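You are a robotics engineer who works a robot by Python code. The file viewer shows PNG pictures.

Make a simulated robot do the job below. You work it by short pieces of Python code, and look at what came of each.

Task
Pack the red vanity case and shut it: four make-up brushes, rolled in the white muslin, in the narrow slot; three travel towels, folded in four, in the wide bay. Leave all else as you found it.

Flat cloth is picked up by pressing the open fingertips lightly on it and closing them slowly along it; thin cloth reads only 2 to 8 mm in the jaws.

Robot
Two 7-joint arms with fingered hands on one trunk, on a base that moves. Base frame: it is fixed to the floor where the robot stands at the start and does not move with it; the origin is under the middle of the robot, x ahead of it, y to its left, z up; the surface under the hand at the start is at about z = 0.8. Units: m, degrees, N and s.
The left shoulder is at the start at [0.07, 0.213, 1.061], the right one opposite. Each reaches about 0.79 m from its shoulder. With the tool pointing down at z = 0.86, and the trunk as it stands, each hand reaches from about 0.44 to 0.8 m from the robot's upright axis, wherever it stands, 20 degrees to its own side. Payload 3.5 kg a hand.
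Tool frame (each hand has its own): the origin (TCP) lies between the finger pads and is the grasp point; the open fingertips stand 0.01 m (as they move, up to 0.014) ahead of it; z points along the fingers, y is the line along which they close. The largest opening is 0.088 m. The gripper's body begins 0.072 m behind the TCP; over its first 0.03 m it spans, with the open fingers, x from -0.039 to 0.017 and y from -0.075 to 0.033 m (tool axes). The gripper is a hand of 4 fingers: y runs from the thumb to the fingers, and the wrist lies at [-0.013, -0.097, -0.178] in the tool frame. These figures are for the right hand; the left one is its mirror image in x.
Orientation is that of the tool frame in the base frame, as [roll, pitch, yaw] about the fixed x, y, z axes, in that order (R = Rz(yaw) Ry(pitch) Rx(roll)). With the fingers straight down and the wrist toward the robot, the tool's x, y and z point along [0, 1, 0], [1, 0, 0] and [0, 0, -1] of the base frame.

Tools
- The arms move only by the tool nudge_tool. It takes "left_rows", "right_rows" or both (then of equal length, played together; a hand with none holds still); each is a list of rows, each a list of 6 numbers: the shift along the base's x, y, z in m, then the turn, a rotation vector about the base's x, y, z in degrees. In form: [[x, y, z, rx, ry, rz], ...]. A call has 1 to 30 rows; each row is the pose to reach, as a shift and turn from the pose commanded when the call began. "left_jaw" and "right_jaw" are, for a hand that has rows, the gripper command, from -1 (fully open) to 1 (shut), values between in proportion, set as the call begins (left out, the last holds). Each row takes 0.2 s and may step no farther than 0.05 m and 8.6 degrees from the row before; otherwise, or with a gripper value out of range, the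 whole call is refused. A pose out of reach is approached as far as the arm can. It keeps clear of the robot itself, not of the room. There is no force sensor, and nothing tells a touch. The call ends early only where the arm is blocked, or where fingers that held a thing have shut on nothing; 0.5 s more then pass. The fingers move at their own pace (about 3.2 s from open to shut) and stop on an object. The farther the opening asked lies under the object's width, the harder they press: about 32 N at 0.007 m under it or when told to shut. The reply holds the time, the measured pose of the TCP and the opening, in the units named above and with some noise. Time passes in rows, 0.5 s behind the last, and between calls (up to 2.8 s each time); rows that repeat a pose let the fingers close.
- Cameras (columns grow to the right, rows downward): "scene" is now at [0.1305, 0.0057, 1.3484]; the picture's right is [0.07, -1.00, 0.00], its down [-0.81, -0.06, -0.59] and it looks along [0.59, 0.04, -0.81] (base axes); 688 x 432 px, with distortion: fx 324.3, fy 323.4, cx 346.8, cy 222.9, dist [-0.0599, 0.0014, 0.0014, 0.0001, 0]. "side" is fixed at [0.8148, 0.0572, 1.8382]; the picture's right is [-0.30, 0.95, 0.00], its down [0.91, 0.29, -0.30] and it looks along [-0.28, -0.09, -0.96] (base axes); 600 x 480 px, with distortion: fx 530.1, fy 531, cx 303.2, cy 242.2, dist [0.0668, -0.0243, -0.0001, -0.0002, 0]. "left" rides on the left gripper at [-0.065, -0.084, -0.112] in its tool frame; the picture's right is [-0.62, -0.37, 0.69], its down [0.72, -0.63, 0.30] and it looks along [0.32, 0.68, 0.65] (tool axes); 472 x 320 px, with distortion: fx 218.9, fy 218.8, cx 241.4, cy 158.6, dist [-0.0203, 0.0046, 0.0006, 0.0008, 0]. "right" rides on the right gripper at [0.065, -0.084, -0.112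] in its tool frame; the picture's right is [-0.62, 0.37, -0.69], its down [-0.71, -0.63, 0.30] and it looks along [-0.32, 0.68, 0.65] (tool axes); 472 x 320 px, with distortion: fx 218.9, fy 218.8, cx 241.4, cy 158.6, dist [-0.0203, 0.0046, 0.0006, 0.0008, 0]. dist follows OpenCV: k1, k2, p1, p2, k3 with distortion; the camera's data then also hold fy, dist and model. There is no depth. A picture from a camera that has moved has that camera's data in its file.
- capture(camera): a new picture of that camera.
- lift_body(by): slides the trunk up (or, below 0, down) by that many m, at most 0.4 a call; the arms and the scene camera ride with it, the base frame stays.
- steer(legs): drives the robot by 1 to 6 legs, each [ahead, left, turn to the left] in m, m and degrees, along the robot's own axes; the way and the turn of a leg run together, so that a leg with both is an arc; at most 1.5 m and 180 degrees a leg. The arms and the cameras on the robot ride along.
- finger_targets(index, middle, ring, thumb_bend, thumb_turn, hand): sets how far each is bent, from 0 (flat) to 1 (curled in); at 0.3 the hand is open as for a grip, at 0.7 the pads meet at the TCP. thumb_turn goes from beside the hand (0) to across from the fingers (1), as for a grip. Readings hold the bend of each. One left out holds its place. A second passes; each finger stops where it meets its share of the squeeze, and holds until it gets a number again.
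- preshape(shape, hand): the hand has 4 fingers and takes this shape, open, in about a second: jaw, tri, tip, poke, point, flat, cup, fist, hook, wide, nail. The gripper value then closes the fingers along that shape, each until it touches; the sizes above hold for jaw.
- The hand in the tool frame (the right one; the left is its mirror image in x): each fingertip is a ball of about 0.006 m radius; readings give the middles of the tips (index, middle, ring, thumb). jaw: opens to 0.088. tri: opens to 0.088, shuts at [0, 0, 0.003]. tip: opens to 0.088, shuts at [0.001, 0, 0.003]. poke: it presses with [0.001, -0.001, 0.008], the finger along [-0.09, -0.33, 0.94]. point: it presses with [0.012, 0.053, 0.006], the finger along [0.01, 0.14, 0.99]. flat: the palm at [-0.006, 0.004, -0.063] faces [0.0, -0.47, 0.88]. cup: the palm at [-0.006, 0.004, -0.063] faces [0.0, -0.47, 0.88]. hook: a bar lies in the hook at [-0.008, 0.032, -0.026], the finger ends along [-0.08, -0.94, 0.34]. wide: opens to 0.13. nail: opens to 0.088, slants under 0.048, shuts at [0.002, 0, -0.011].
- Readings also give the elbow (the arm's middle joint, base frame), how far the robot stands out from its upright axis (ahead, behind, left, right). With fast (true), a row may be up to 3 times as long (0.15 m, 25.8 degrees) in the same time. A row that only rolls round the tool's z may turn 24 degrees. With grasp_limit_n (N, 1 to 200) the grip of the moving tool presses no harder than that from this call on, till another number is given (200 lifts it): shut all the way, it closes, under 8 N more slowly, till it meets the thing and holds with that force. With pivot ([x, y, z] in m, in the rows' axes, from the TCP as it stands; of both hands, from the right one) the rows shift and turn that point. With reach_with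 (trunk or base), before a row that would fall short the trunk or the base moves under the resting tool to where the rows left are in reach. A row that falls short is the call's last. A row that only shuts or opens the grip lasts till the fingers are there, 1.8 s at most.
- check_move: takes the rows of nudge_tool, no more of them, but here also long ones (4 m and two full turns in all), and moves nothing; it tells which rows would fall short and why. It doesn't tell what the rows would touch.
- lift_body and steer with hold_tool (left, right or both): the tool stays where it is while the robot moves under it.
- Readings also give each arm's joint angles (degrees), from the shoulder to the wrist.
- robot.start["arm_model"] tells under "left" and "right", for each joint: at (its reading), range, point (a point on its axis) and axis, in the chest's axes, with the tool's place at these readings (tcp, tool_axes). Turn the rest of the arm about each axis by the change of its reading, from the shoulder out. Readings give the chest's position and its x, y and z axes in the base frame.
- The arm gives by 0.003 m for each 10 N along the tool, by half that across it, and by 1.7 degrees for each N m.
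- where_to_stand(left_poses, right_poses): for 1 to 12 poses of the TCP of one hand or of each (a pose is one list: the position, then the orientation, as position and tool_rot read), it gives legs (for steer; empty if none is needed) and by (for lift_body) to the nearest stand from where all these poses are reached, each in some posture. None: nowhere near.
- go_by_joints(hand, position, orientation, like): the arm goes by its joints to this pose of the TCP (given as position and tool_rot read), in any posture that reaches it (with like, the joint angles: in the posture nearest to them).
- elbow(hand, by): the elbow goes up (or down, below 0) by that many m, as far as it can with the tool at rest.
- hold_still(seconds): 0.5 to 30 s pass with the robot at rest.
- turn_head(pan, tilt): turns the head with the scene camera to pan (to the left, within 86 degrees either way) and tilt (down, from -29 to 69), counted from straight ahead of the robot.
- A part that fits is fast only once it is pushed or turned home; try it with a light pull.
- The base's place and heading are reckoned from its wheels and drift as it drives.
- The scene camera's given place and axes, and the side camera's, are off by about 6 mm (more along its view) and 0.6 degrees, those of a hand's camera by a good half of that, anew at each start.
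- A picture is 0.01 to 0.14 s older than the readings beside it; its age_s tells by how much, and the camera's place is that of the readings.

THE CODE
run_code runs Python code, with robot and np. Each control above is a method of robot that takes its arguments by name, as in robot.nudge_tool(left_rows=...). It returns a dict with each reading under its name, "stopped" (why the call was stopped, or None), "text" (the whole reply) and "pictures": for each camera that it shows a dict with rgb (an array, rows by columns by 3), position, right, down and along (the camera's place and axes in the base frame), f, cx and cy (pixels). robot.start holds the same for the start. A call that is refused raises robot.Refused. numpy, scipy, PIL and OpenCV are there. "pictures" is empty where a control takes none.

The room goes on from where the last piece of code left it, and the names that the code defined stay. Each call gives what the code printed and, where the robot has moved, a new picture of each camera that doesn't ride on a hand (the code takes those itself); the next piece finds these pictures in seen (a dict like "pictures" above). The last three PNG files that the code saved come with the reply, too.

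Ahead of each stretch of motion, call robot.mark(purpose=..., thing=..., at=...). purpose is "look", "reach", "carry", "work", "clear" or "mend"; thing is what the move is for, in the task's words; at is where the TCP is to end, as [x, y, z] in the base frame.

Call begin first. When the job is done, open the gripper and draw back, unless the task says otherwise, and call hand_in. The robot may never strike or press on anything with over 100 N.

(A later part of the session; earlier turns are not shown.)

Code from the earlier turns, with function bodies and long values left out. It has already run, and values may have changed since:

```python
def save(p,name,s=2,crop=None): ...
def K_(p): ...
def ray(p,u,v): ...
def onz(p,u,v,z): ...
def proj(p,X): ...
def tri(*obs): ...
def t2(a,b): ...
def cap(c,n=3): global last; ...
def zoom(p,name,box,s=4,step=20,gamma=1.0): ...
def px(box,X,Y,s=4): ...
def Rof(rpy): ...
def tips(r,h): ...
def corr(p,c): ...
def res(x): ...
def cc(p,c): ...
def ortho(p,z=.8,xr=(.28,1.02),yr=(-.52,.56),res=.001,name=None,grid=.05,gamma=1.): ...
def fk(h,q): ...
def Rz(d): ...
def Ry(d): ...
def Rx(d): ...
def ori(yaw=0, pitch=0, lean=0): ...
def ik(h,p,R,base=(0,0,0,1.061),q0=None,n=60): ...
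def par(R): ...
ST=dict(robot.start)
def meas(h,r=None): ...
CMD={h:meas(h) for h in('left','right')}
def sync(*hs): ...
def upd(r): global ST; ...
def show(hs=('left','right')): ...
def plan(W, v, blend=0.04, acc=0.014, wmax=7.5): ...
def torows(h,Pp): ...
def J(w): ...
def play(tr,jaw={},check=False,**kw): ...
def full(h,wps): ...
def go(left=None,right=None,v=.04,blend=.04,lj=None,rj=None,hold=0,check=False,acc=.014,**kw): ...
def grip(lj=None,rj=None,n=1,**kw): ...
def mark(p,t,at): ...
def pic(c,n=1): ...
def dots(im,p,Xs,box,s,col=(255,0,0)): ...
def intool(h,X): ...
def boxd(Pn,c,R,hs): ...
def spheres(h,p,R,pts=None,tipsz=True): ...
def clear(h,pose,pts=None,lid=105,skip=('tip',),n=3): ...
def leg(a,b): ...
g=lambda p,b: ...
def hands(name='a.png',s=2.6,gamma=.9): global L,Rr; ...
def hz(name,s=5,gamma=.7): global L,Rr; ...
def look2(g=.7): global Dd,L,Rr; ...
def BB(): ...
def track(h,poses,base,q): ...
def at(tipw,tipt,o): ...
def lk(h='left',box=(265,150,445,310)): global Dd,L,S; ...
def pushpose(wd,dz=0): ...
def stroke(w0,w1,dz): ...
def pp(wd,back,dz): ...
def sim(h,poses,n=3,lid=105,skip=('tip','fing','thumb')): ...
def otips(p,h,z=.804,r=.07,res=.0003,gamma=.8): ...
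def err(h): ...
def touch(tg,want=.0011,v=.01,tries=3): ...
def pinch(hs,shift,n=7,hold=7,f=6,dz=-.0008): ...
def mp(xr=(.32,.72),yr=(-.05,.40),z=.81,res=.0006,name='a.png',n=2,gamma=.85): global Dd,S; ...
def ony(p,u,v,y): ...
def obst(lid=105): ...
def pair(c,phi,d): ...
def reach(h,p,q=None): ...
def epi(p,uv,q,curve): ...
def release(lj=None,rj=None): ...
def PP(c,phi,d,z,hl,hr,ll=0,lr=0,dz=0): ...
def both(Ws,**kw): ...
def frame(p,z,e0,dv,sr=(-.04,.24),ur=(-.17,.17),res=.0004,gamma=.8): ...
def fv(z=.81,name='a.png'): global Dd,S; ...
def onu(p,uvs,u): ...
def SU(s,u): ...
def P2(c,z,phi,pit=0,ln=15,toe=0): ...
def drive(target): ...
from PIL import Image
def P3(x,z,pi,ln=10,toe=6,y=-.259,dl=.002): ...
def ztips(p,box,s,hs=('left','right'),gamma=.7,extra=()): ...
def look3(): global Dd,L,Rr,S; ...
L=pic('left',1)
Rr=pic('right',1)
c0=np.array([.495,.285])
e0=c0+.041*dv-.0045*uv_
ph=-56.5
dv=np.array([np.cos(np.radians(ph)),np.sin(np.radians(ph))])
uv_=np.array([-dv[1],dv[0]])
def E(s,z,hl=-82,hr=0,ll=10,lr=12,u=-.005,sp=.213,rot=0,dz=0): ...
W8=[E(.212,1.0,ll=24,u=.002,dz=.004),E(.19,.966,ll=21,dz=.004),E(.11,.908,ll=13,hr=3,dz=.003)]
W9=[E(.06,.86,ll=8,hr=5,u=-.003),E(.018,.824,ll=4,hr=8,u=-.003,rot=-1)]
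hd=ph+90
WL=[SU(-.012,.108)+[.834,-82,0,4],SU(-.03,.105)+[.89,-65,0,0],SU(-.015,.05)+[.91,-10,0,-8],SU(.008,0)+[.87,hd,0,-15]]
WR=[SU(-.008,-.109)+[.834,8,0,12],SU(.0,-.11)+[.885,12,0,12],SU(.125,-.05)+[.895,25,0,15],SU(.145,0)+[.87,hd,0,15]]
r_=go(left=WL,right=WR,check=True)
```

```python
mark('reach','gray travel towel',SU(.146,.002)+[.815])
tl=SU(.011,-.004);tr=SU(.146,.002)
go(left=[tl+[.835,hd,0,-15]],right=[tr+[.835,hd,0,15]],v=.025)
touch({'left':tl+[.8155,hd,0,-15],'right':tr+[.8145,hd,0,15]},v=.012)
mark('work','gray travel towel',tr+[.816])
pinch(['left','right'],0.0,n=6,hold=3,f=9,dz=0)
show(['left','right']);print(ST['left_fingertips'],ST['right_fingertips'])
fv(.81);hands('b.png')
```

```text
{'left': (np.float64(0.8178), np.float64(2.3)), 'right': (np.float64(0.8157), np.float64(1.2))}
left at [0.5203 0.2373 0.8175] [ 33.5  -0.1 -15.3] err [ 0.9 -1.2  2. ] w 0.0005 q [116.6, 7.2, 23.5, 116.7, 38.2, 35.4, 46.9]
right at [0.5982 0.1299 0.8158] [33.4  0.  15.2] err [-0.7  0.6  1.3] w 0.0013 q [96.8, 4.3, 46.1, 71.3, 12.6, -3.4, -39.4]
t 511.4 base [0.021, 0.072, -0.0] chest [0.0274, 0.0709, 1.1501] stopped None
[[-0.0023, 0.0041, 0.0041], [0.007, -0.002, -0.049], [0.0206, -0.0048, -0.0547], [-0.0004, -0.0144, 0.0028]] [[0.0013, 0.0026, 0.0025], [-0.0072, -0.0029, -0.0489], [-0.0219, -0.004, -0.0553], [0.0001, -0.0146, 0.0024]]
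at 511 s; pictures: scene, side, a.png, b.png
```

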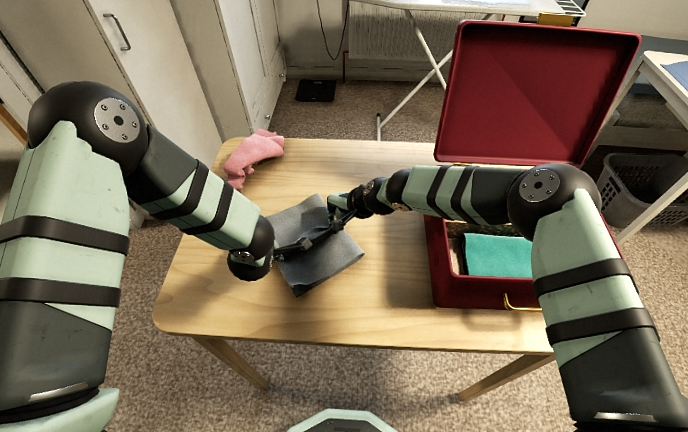

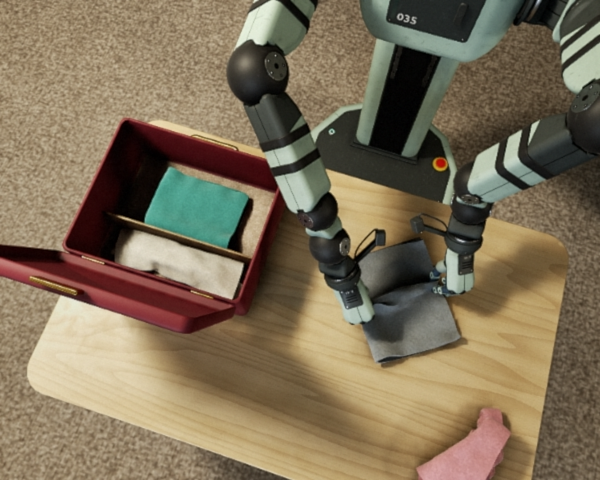

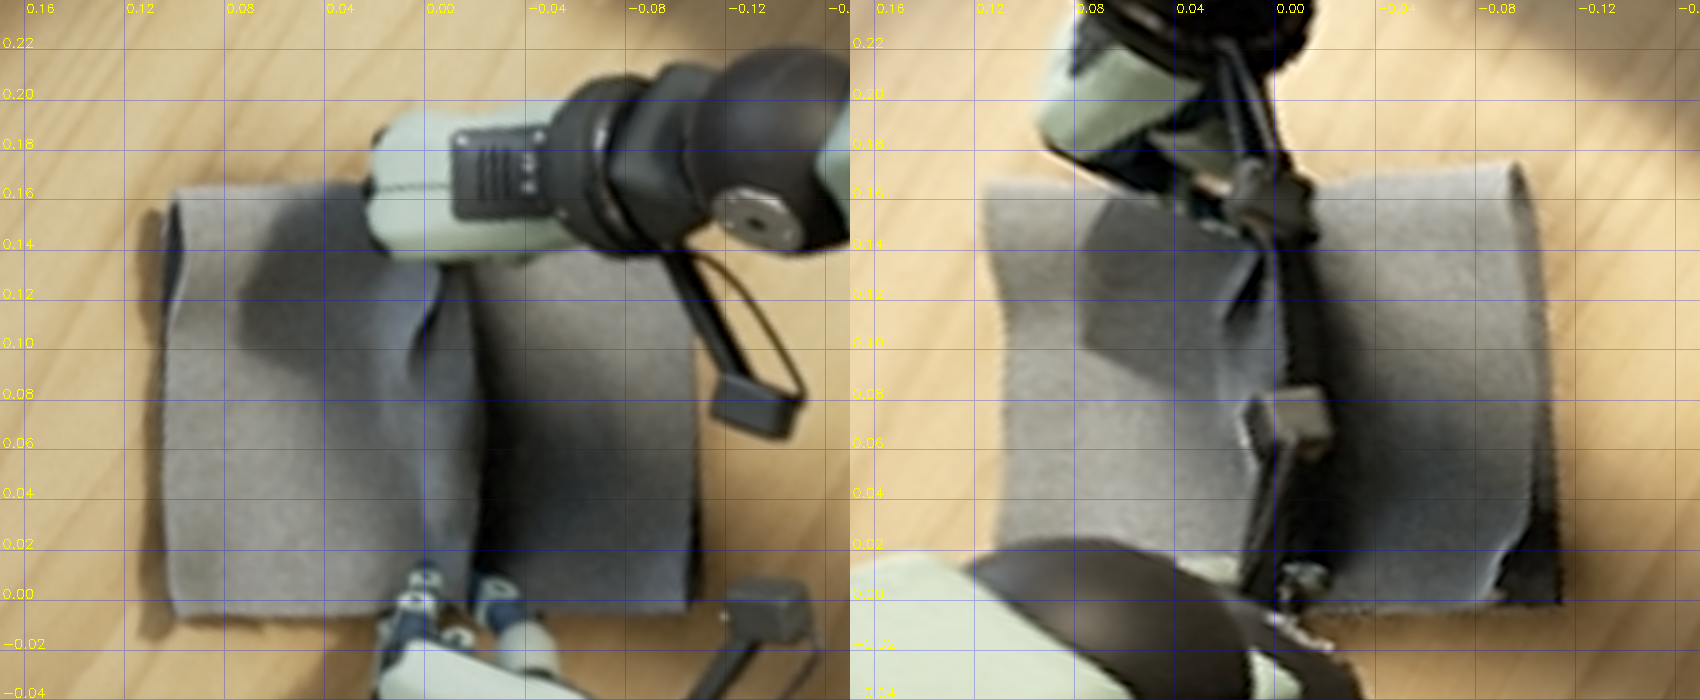

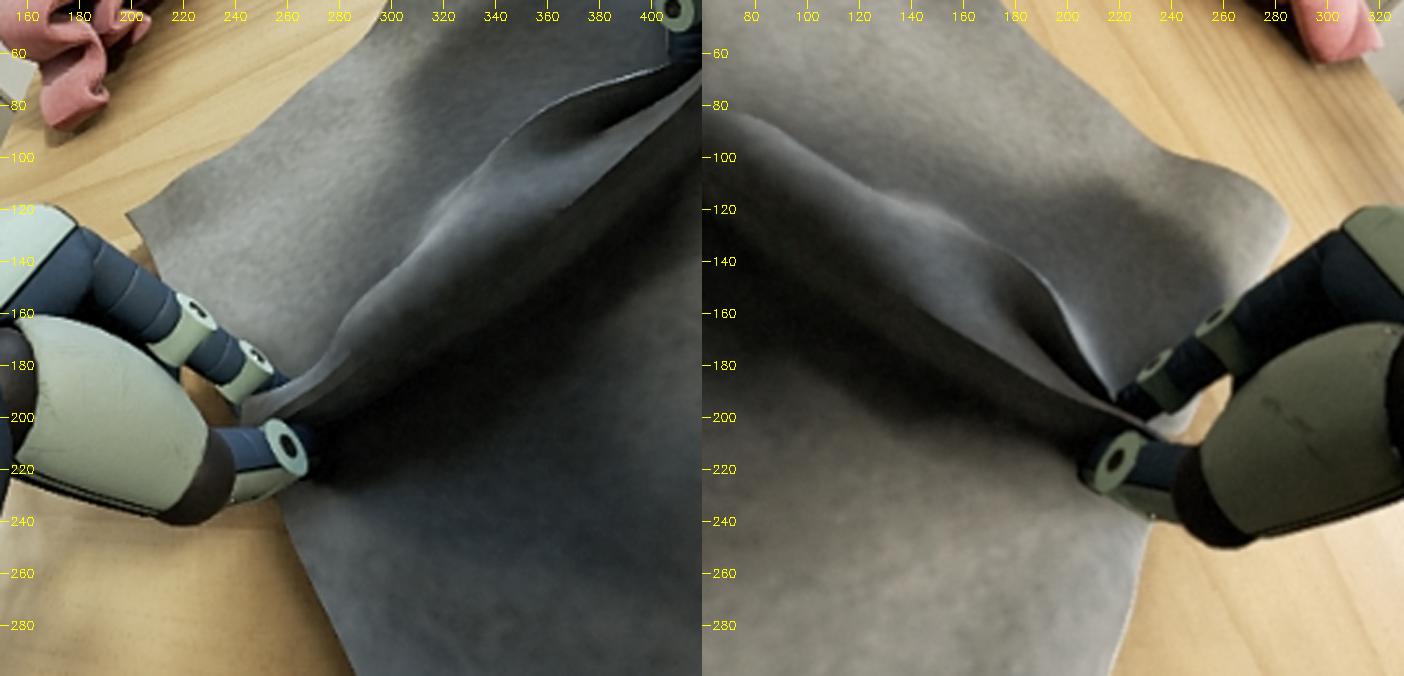

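```python
cm=(CMD['left'][:2]+CMD['right'][:2])/2
Ws=[P2(cm,.87,hd),P2(cm+[-.005,-.02],.965,27,3),P2((.40,-.04),1.085,0,22,13,4)]
r_=both(Ws,check=True)
mark('carry','gray travel towel',[.54,-.326,.87])
if 'every row' in r_['text']: both(Ws[:2],v=.035,blend=.04,acc=.01)
show(['left','right']);print(ST['left_fingertips'],ST['right_fingertips'])
hands('b.png')
S=pic('scene',1);Dd=pic('side',1)
Image.fromarray(np.concatenate([zoom(S,None,(230,110,430,310),4,gamma=.6),zoom(Dd,None,(300,170,500,370),4,gamma=.7)],1)).save('a.png')
```

```text
14 rows; every row is in reach
left fingertips at the last pose, as now bent (base frame): [[0.402, 0.024, 1.081], [0.417, 0.044, 1.129], [0.417, 0.059, 1.132], [0.386, 0.027, 1.088]]
right fingertips at the last pose, as now bent (base frame): [[0.401, -0.106, 1.081], [0.416, -0.124, 1.129], [0.416, -0.14, 1.132], [0.385, -0.108, 1.088]]
left at [0.524  0.223  0.9653] [ 26.9   3.2 -15. ] err [ 0.5 -1.1  0.3] w 0.0 q [143.7, 15.2, 28.3, 123.8, 36.4, 12.0, 34.1]
right at [0.585  0.1037 0.965 ] [26.8  2.8 15.1] err [ 0.2 -0.1  0. ] w 0.001 q [118.4, 11.8, 52.7, 87.3, 27.4, -8.6, -26.5]
t 513.3 base [0.021, 0.072, -0.0] chest [0.0279, 0.071, 1.1505] stopped None
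[[-0.0025, 0.0031, 0.0026], [0.007, -0.002, -0.049], [0.0206, -0.0048, -0.0547], [-0.0004, -0.0144, 0.0028]] [[0.0013, 0.0026, 0.0025], [-0.0072, -0.0029, -0.0489], [-0.0219, -0.004, -0.0553], [0.0001, -0.0146, 0.0024]]
at 515 s; pictures: scene, side, b.png, a.png
```

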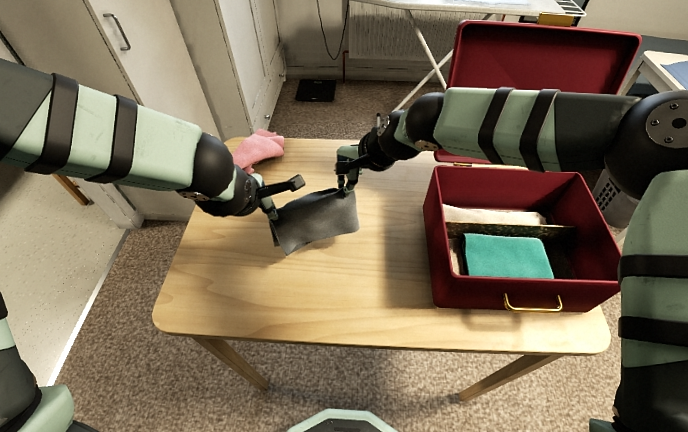

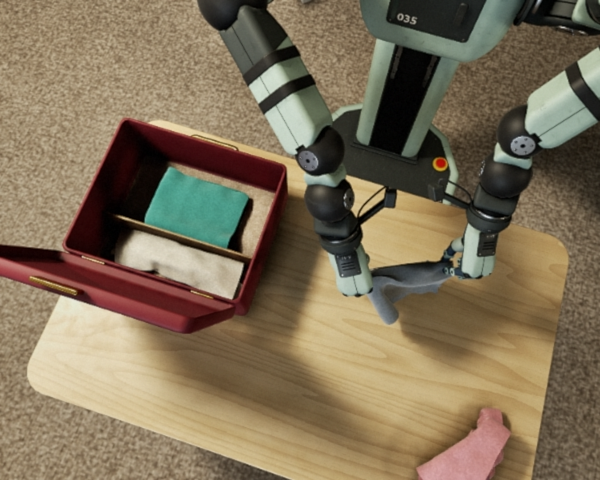

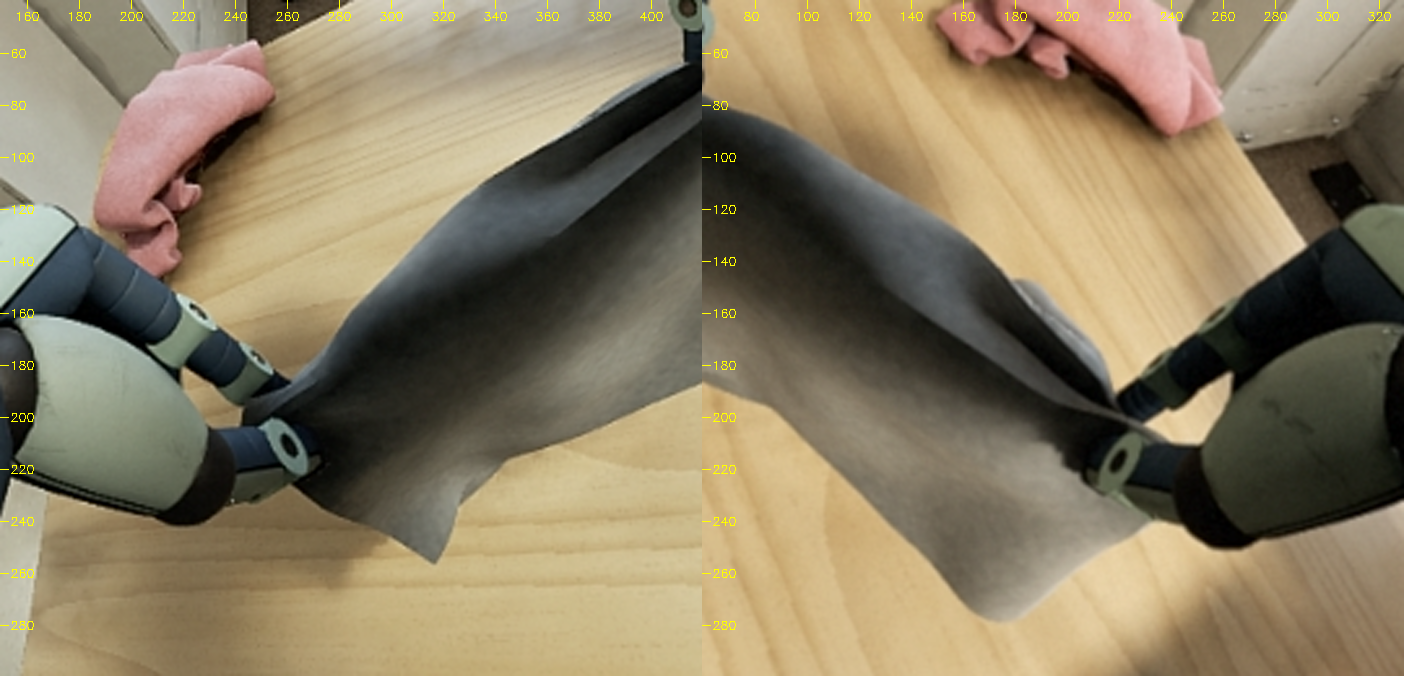

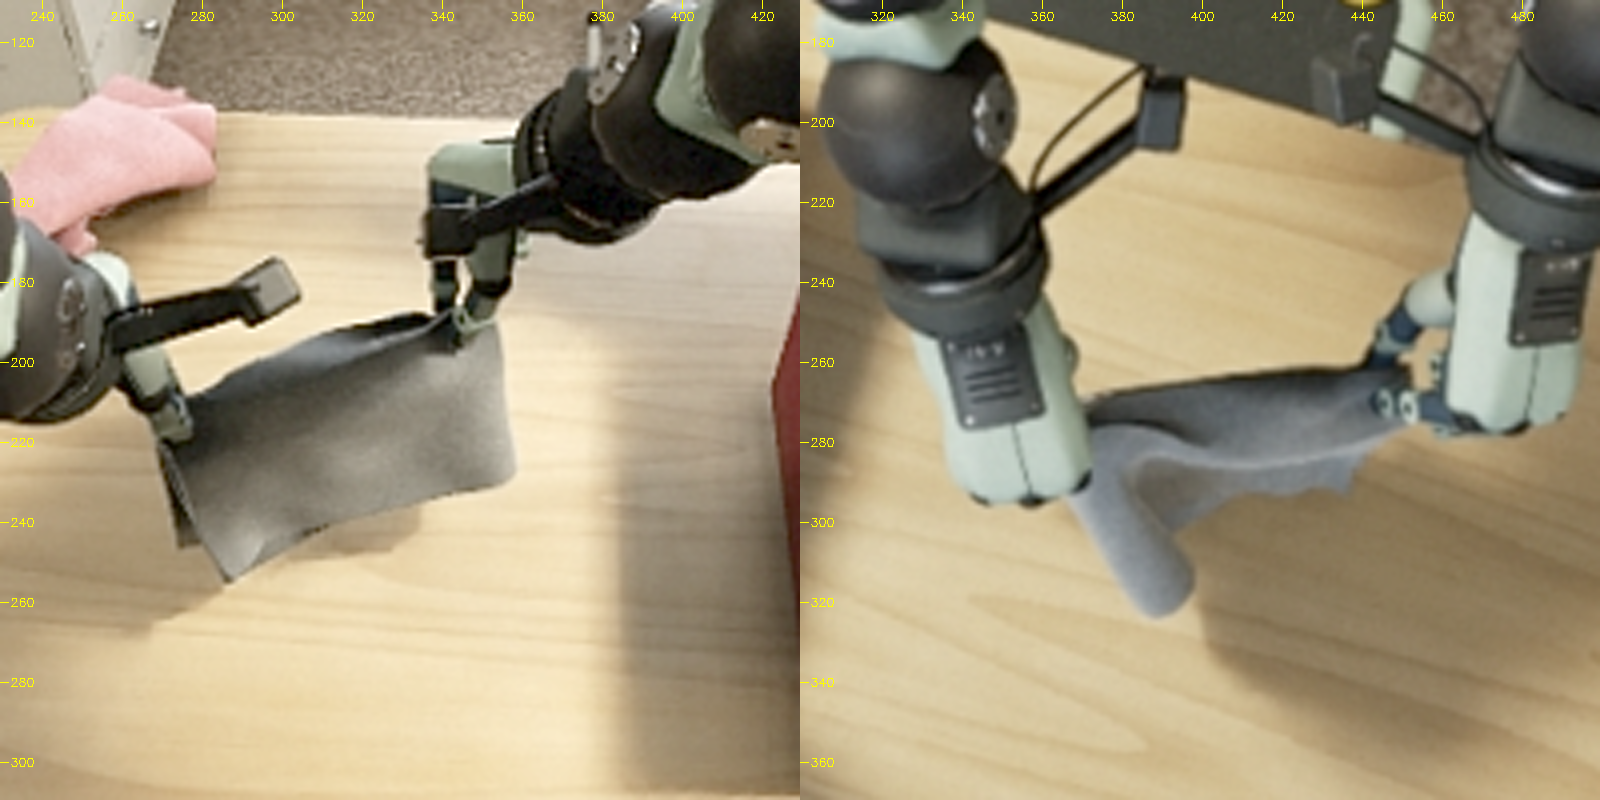

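```python
Ws=[P2((.39,-.04),1.085,0,26,13,4)]
r_=both(Ws,check=True)
if 'every row' in r_['text']:
    both(Ws,v=.04,acc=.01)
    drive([.021,-.142,0])
show(['left','right']);print(ST['left_fingertips'],ST['right_fingertips'])
```

```text
10 rows; every row is in reach
left fingertips at the last pose, as now bent (base frame): [[0.391, 0.024, 1.082], [0.41, 0.044, 1.128], [0.41, 0.059, 1.131], [0.376, 0.027, 1.089]]
right fingertips at the last pose, as now bent (base frame): [[0.391, -0.106, 1.081], [0.409, -0.124, 1.127], [0.41, -0.14, 1.13], [0.375, -0.108, 1.089]]
steer: None [0.0245, -0.1404, -0.1]
left at [ 0.3902 -0.1885  1.0852] [ -4.1  26.1 -12.9] err [0. 0. 0.] w 0.0 q [155.5, 6.4, 54.8, 112.3, 30.5, -36.7, 28.1]
right at [ 0.3902 -0.3238  1.0855] [ 4.1 25.9 13. ] err [0. 0. 0.] w 0.0003 q [157.2, 46.6, 50.6, 124.9, 61.0, -35.3, -9.4]
t 521.4 base [0.0245, -0.1404, -0.1] chest [0.0268, -0.1461, 1.15] stopped None
[[-0.0024, 0.0009, 0.0023], [0.007, -0.002, -0.049], [0.0206, -0.0048, -0.0547], [-0.0012, -0.0155, 0.0028]] [[0.0018, 0.0019, 0.003], [-0.0072, -0.0029, -0.0489], [-0.0219, -0.004, -0.0553], [-0.0016, -0.015, 0.0027]]
at 522 s; pictures: scene, side
```

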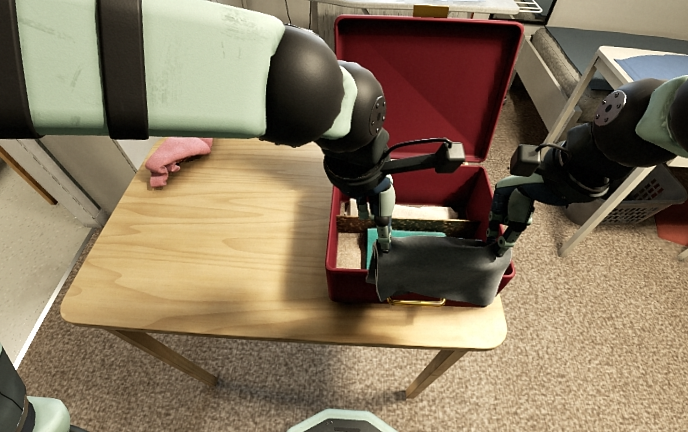

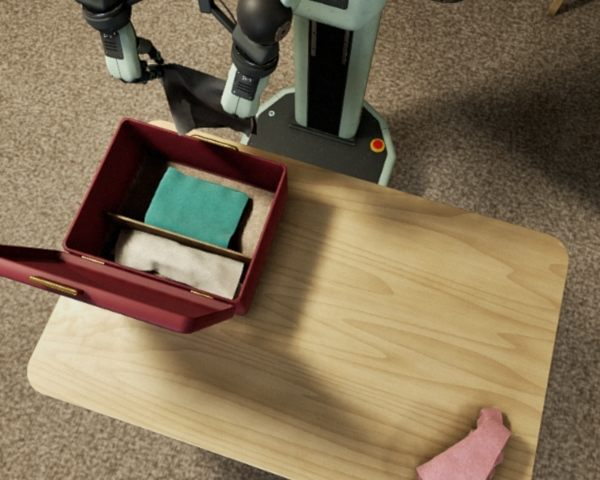

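```python
hands('b.png')
S=pic('scene',2);Dd=pic('side',2)
Image.fromarray(np.concatenate([ztips(S,(320,130,540,330),4,gamma=.6),ztips(Dd,(100,30,300,230),4,gamma=.7)],1)).save('a.png')
```

```text
at 522 s; pictures: b.png, a.png
```

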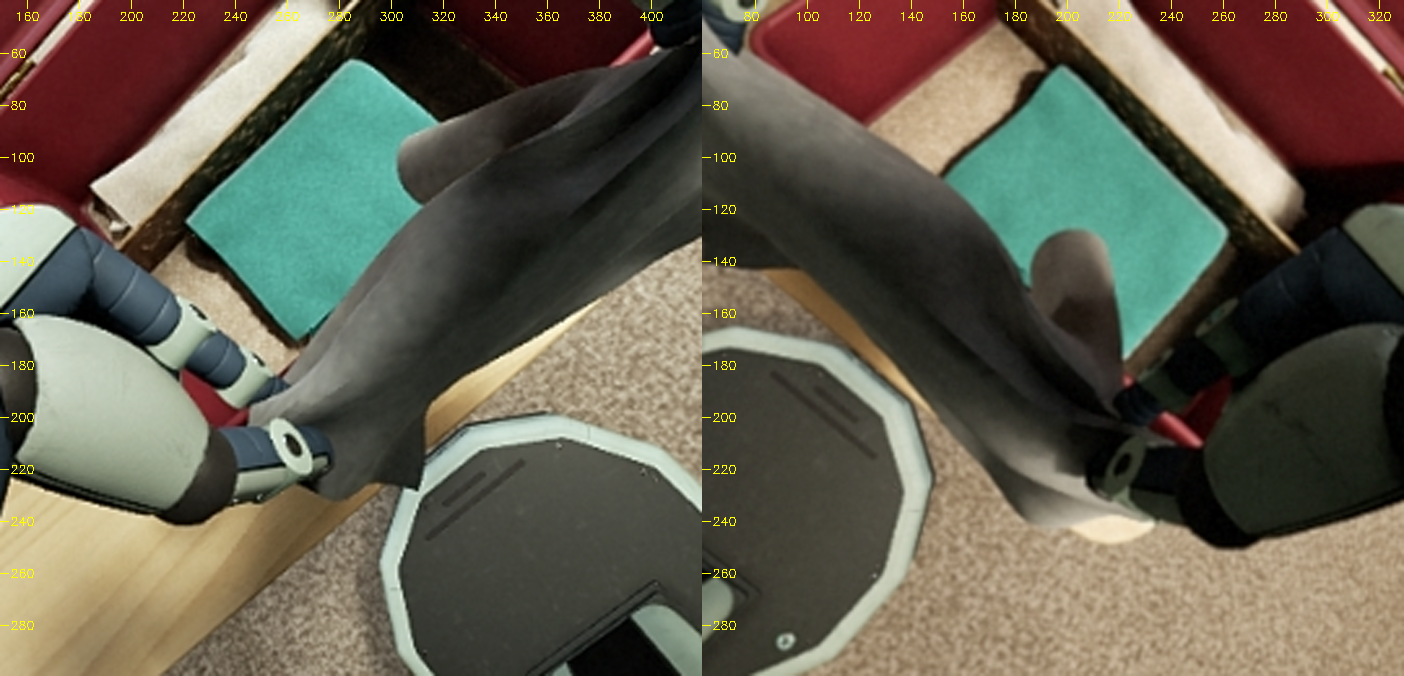

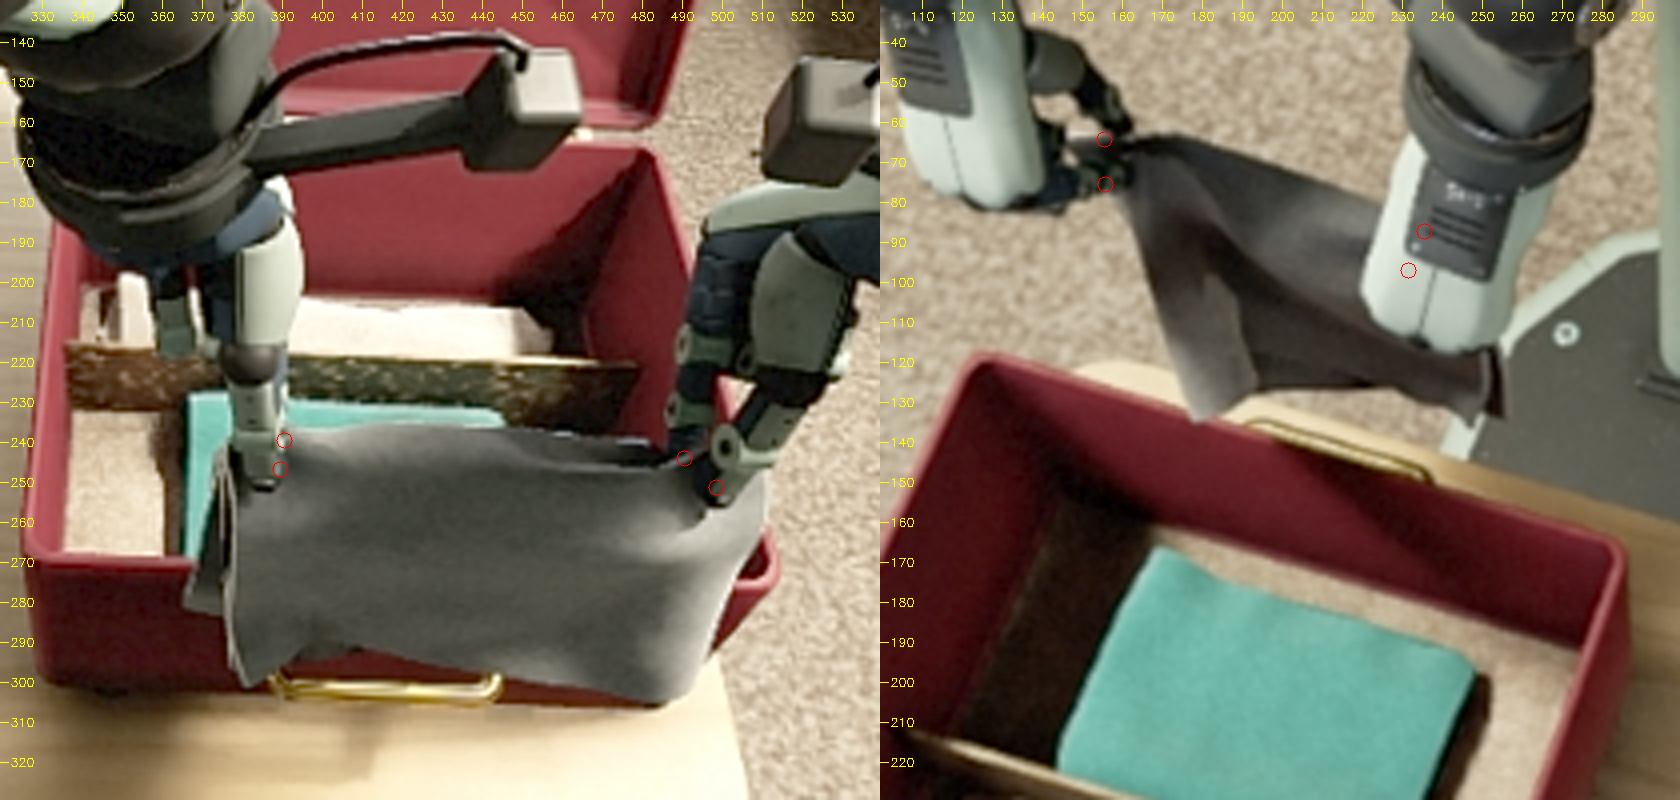

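```python
print('tube end',tri((Dd,180,134),(Rr,203,128),(L,303,101)))
print('far leg left',tri((Dd,248,134),(S,366,281)),'near leg left',tri((S,381,301),(L,310,228)))
for uv in [(325.5,268.5),(514.5,273.5)]: print(onz(S,*uv,.94).round(4))
print('teal',tri((L,221,124),(Rr,198,64)),tri((L,285,62),(Rr,262,129)))
print('tips by side',tri((Dd,160,74),(S,487,244)),tips(ST,'right')[[0,3]])
zoom(S,'a.png',(315,250,525,310),8,step=10,gamma=.6);
```

```text
tube end (array([ 0.4416, -0.2764,  1.0047]), [0.0017, 0.0015, 0.0021])
far leg left (array([ 0.3875, -0.1703,  0.9689]), [0.0054, 0.0054]) near leg left (array([ 0.3407, -0.1885,  0.9969]), [0.0027, 0.0027])
[ 0.4198 -0.0965  0.94  ]
[ 0.4262 -0.4211  0.94  ]
teal (array([ 0.579 , -0.1731,  0.8418]), [0.0018, 0.0018]) (array([ 0.589 , -0.3512,  0.8182]), [0.0024, 0.0024])
tips by side (array([ 0.3878, -0.3144,  1.0862]), [0.0002, 0.0002]) [[ 0.39063516 -0.32133286  1.08240584]
 [ 0.37550548 -0.32579895  1.08936333]]
at 522 s; pictures: a.png
```

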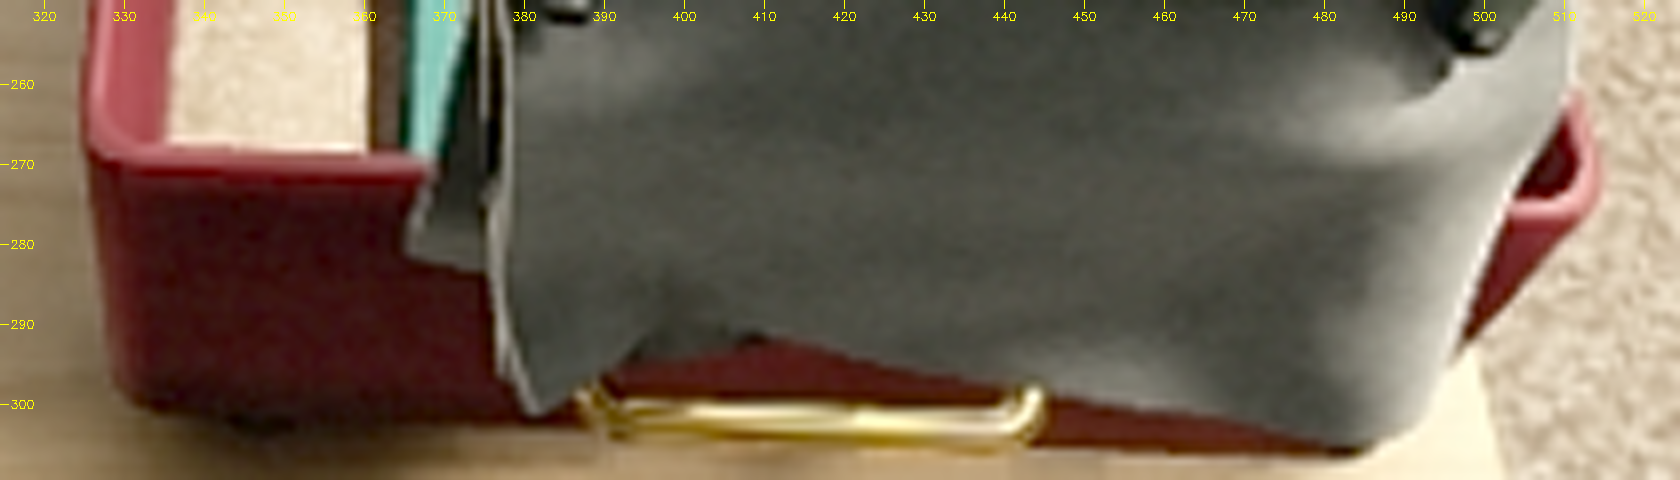

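```python
Wa=[P2((.356,-.295),1.06,0,32,13,4),P2((.356,-.303),.978,0,32,12,5)]
Wb=[P2((.372,-.28),.975,0,32,12,5),P2((.392,-.258),.978,0,31,12,5)]
sim('left',[w[0] for w in Wa+Wb],skip=());sim('right',[w[1] for w in Wa+Wb],skip=())
r_=both(Wa+Wb,check=True)
def look4():
    global S,Dd,L,Rr
    S=pic('scene',1);Dd=pic('side',1);L=pic('left',1);Rr=pic('right',1)
    Image.fromarray(np.concatenate([zoom(S,None,(320,170,560,370),4,gamma=.6),zoom(Dd,None,(90,50,290,250),4,gamma=.6)],1)).save('a.png')
    Image.fromarray(np.concatenate([zoom(L,None,(172,20,472,320),2.9,gamma=.65),zoom(Rr,None,(0,20,300,320),2.9,gamma=.65)],1)).save('b.png')
if 'every row' in r_['text']:
    both(Wa,v=.028,blend=.03,acc=.008);look4()
```

```text
left [0.356, -0.227, 1.06, -4.0, 32.0, -13.0] e 0.0002 [150, 0, 60, 110, 29, -38, 35] elb [0.25 0.05 1.4 ] (0.112, 'front', 'fing')
left [0.356, -0.236, 0.978, -5.0, 32.0, -12.0] e 0.0 [141, -7, 56, 111, 27, -26, 35] elb [0.29 0.01 1.37] (0.033, 'front', 'fing')
left [0.372, -0.213, 0.975, -5.0, 32.0, -12.0] e 0.0001 [141, -4, 52, 112, 27, -25, 31] elb [0.29 0.03 1.37] (0.026, 'front', 'fing')
left [0.392, -0.19, 0.978, -5.0, 31.0, -12.0] e 0.0001 [141, -1, 49, 112, 26, -25, 27] elb [0.29 0.05 1.37] (0.027, 'front', 'fing')
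right [0.356, -0.362, 1.06, 4.0, 32.0, 13.0] e 0.0 [159, 54, 44, 128, 67, -37, -16] elb [ 0.18 -0.58  1.32] (0.112, 'front', 'fing')
right [0.356, -0.37, 0.978, 5.0, 32.0, 12.0] e 0.0 [149, 57, 39, 133, 61, -22, -18] elb [ 0.2  -0.59  1.29] (0.033, 'front', 'fing')
right [0.372, -0.348, 0.975, 5.0, 32.0, 12.0] e 0.0002 [144, 51, 42, 130, 57, -21, -15] elb [ 0.23 -0.57  1.3 ] (0.026, 'front', 'fing')
right [0.392, -0.326, 0.978, 5.0, 31.0, 12.0] e 0.0001 [141, 46, 44, 127, 54, -21, -12] elb [ 0.25 -0.55  1.31] (0.027, 'front', 'fing')
7 rows; every row is in reach
left fingertips at the last pose, as now bent (base frame): [[0.391, -0.193, 0.975], [0.415, -0.176, 1.019], [0.416, -0.161, 1.023], [0.377, -0.191, 0.983]]
right fingertips at the last pose, as now bent (base frame): [[0.392, -0.324, 0.974], [0.415, -0.34, 1.019], [0.417, -0.356, 1.022], [0.377, -0.328, 0.982]]
at 525 s; pictures: scene, side, a.png, b.png
```

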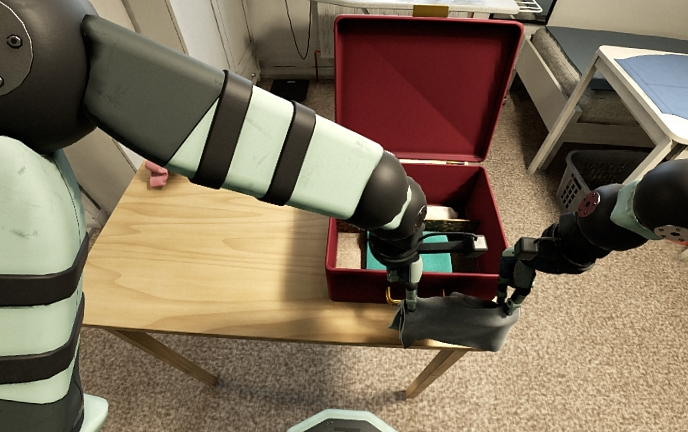

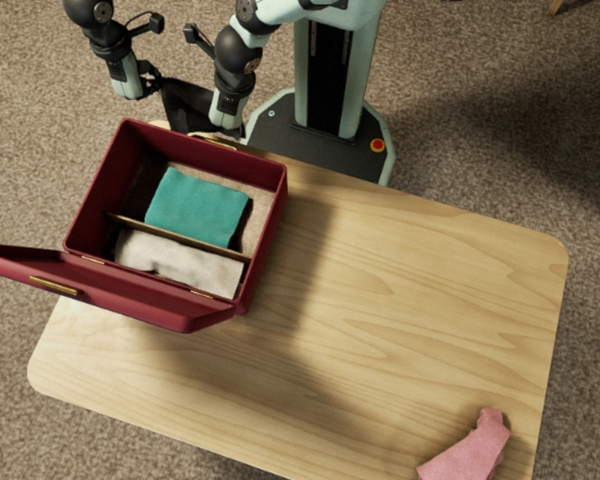

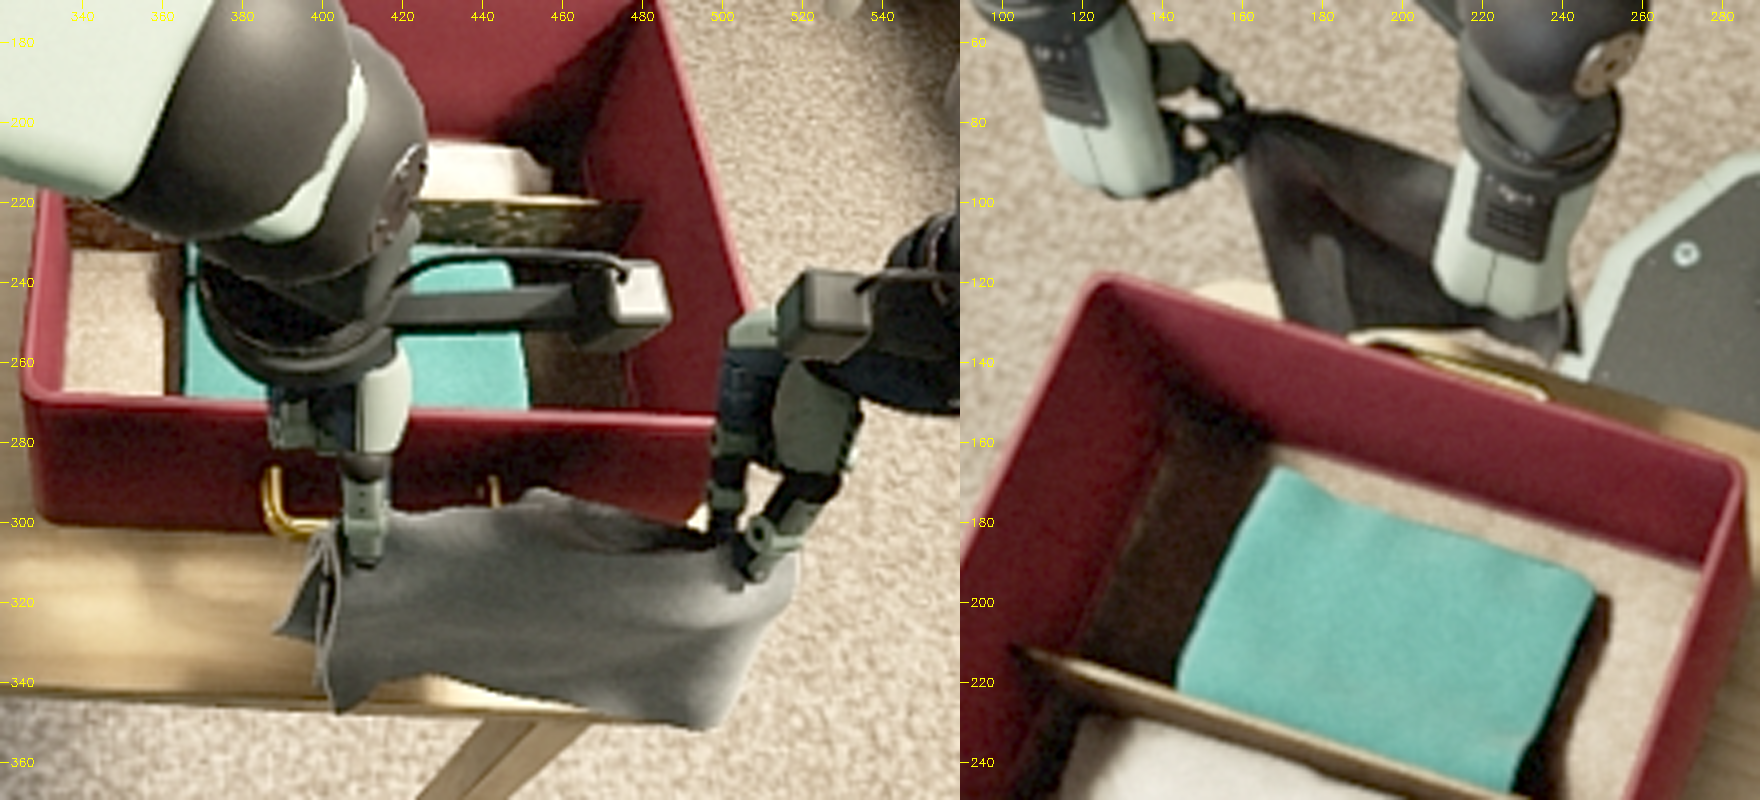

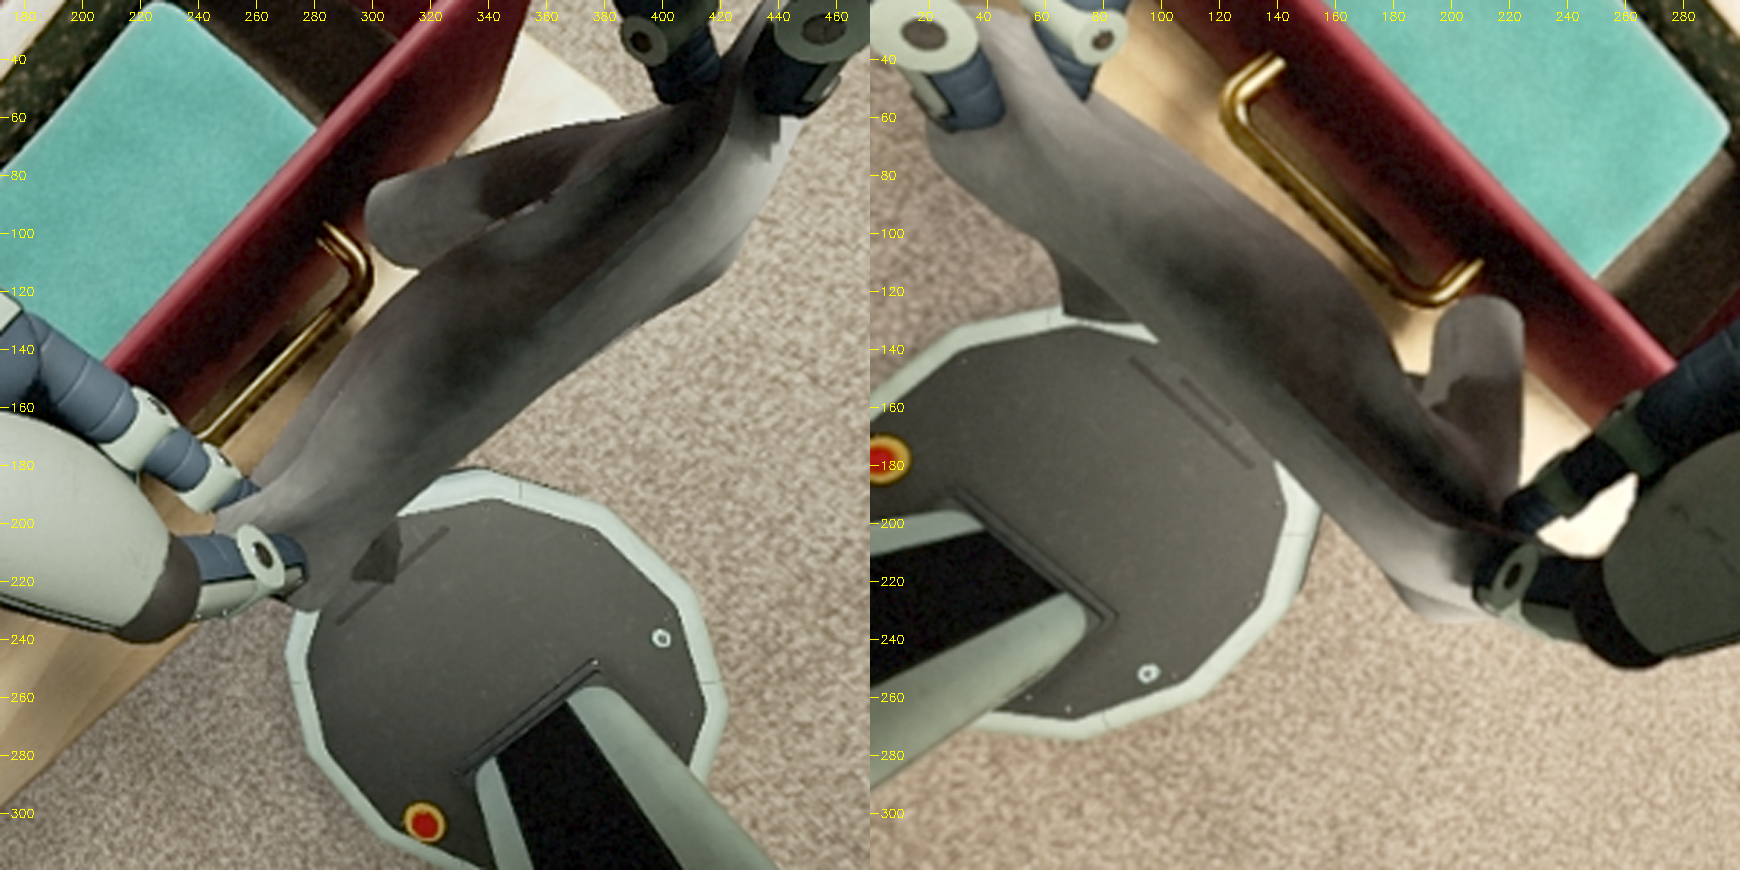

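```python
Wb=[P2((.368,-.288),.975,0,32,12,5),P2((.378,-.255),.973,0,32,12,5),P2((.394,-.24),.976,0,31,12,5)]
r_=both(Wb,check=True)
if 'every row' in r_['text']:
    both(Wb,v=.015,blend=.012,acc=.008);show();look4()
```

```text
4 rows; every row is in reach
left fingertips at the last pose, as now bent (base frame): [[0.393, -0.175, 0.973], [0.417, -0.158, 1.017], [0.418, -0.143, 1.021], [0.379, -0.173, 0.981]]
right fingertips at the last pose, as now bent (base frame): [[0.394, -0.305, 0.972], [0.417, -0.322, 1.017], [0.419, -0.338, 1.02], [0.379, -0.31, 0.98]]
left at [ 0.3934 -0.1717  0.976 ] [ -5.   30.9 -12. ] err [-0.6  0.8  0. ] w 0.0 q [142.5, 2.5, 47.1, 115.7, 25.8, -23.7, 25.3]
right at [ 0.3939 -0.3064  0.9758] [ 5.  31.1 11.9] err [-0.1  1.1 -0.2] w 0.0003 q [138.4, 42.9, 48.8, 127.0, 54.2, -20.2, -7.5]
t 527.1 base [0.0245, -0.1404, -0.1] chest [0.027, -0.1457, 1.1491] stopped None
at 528 s; pictures: scene, side, a.png, b.png
```

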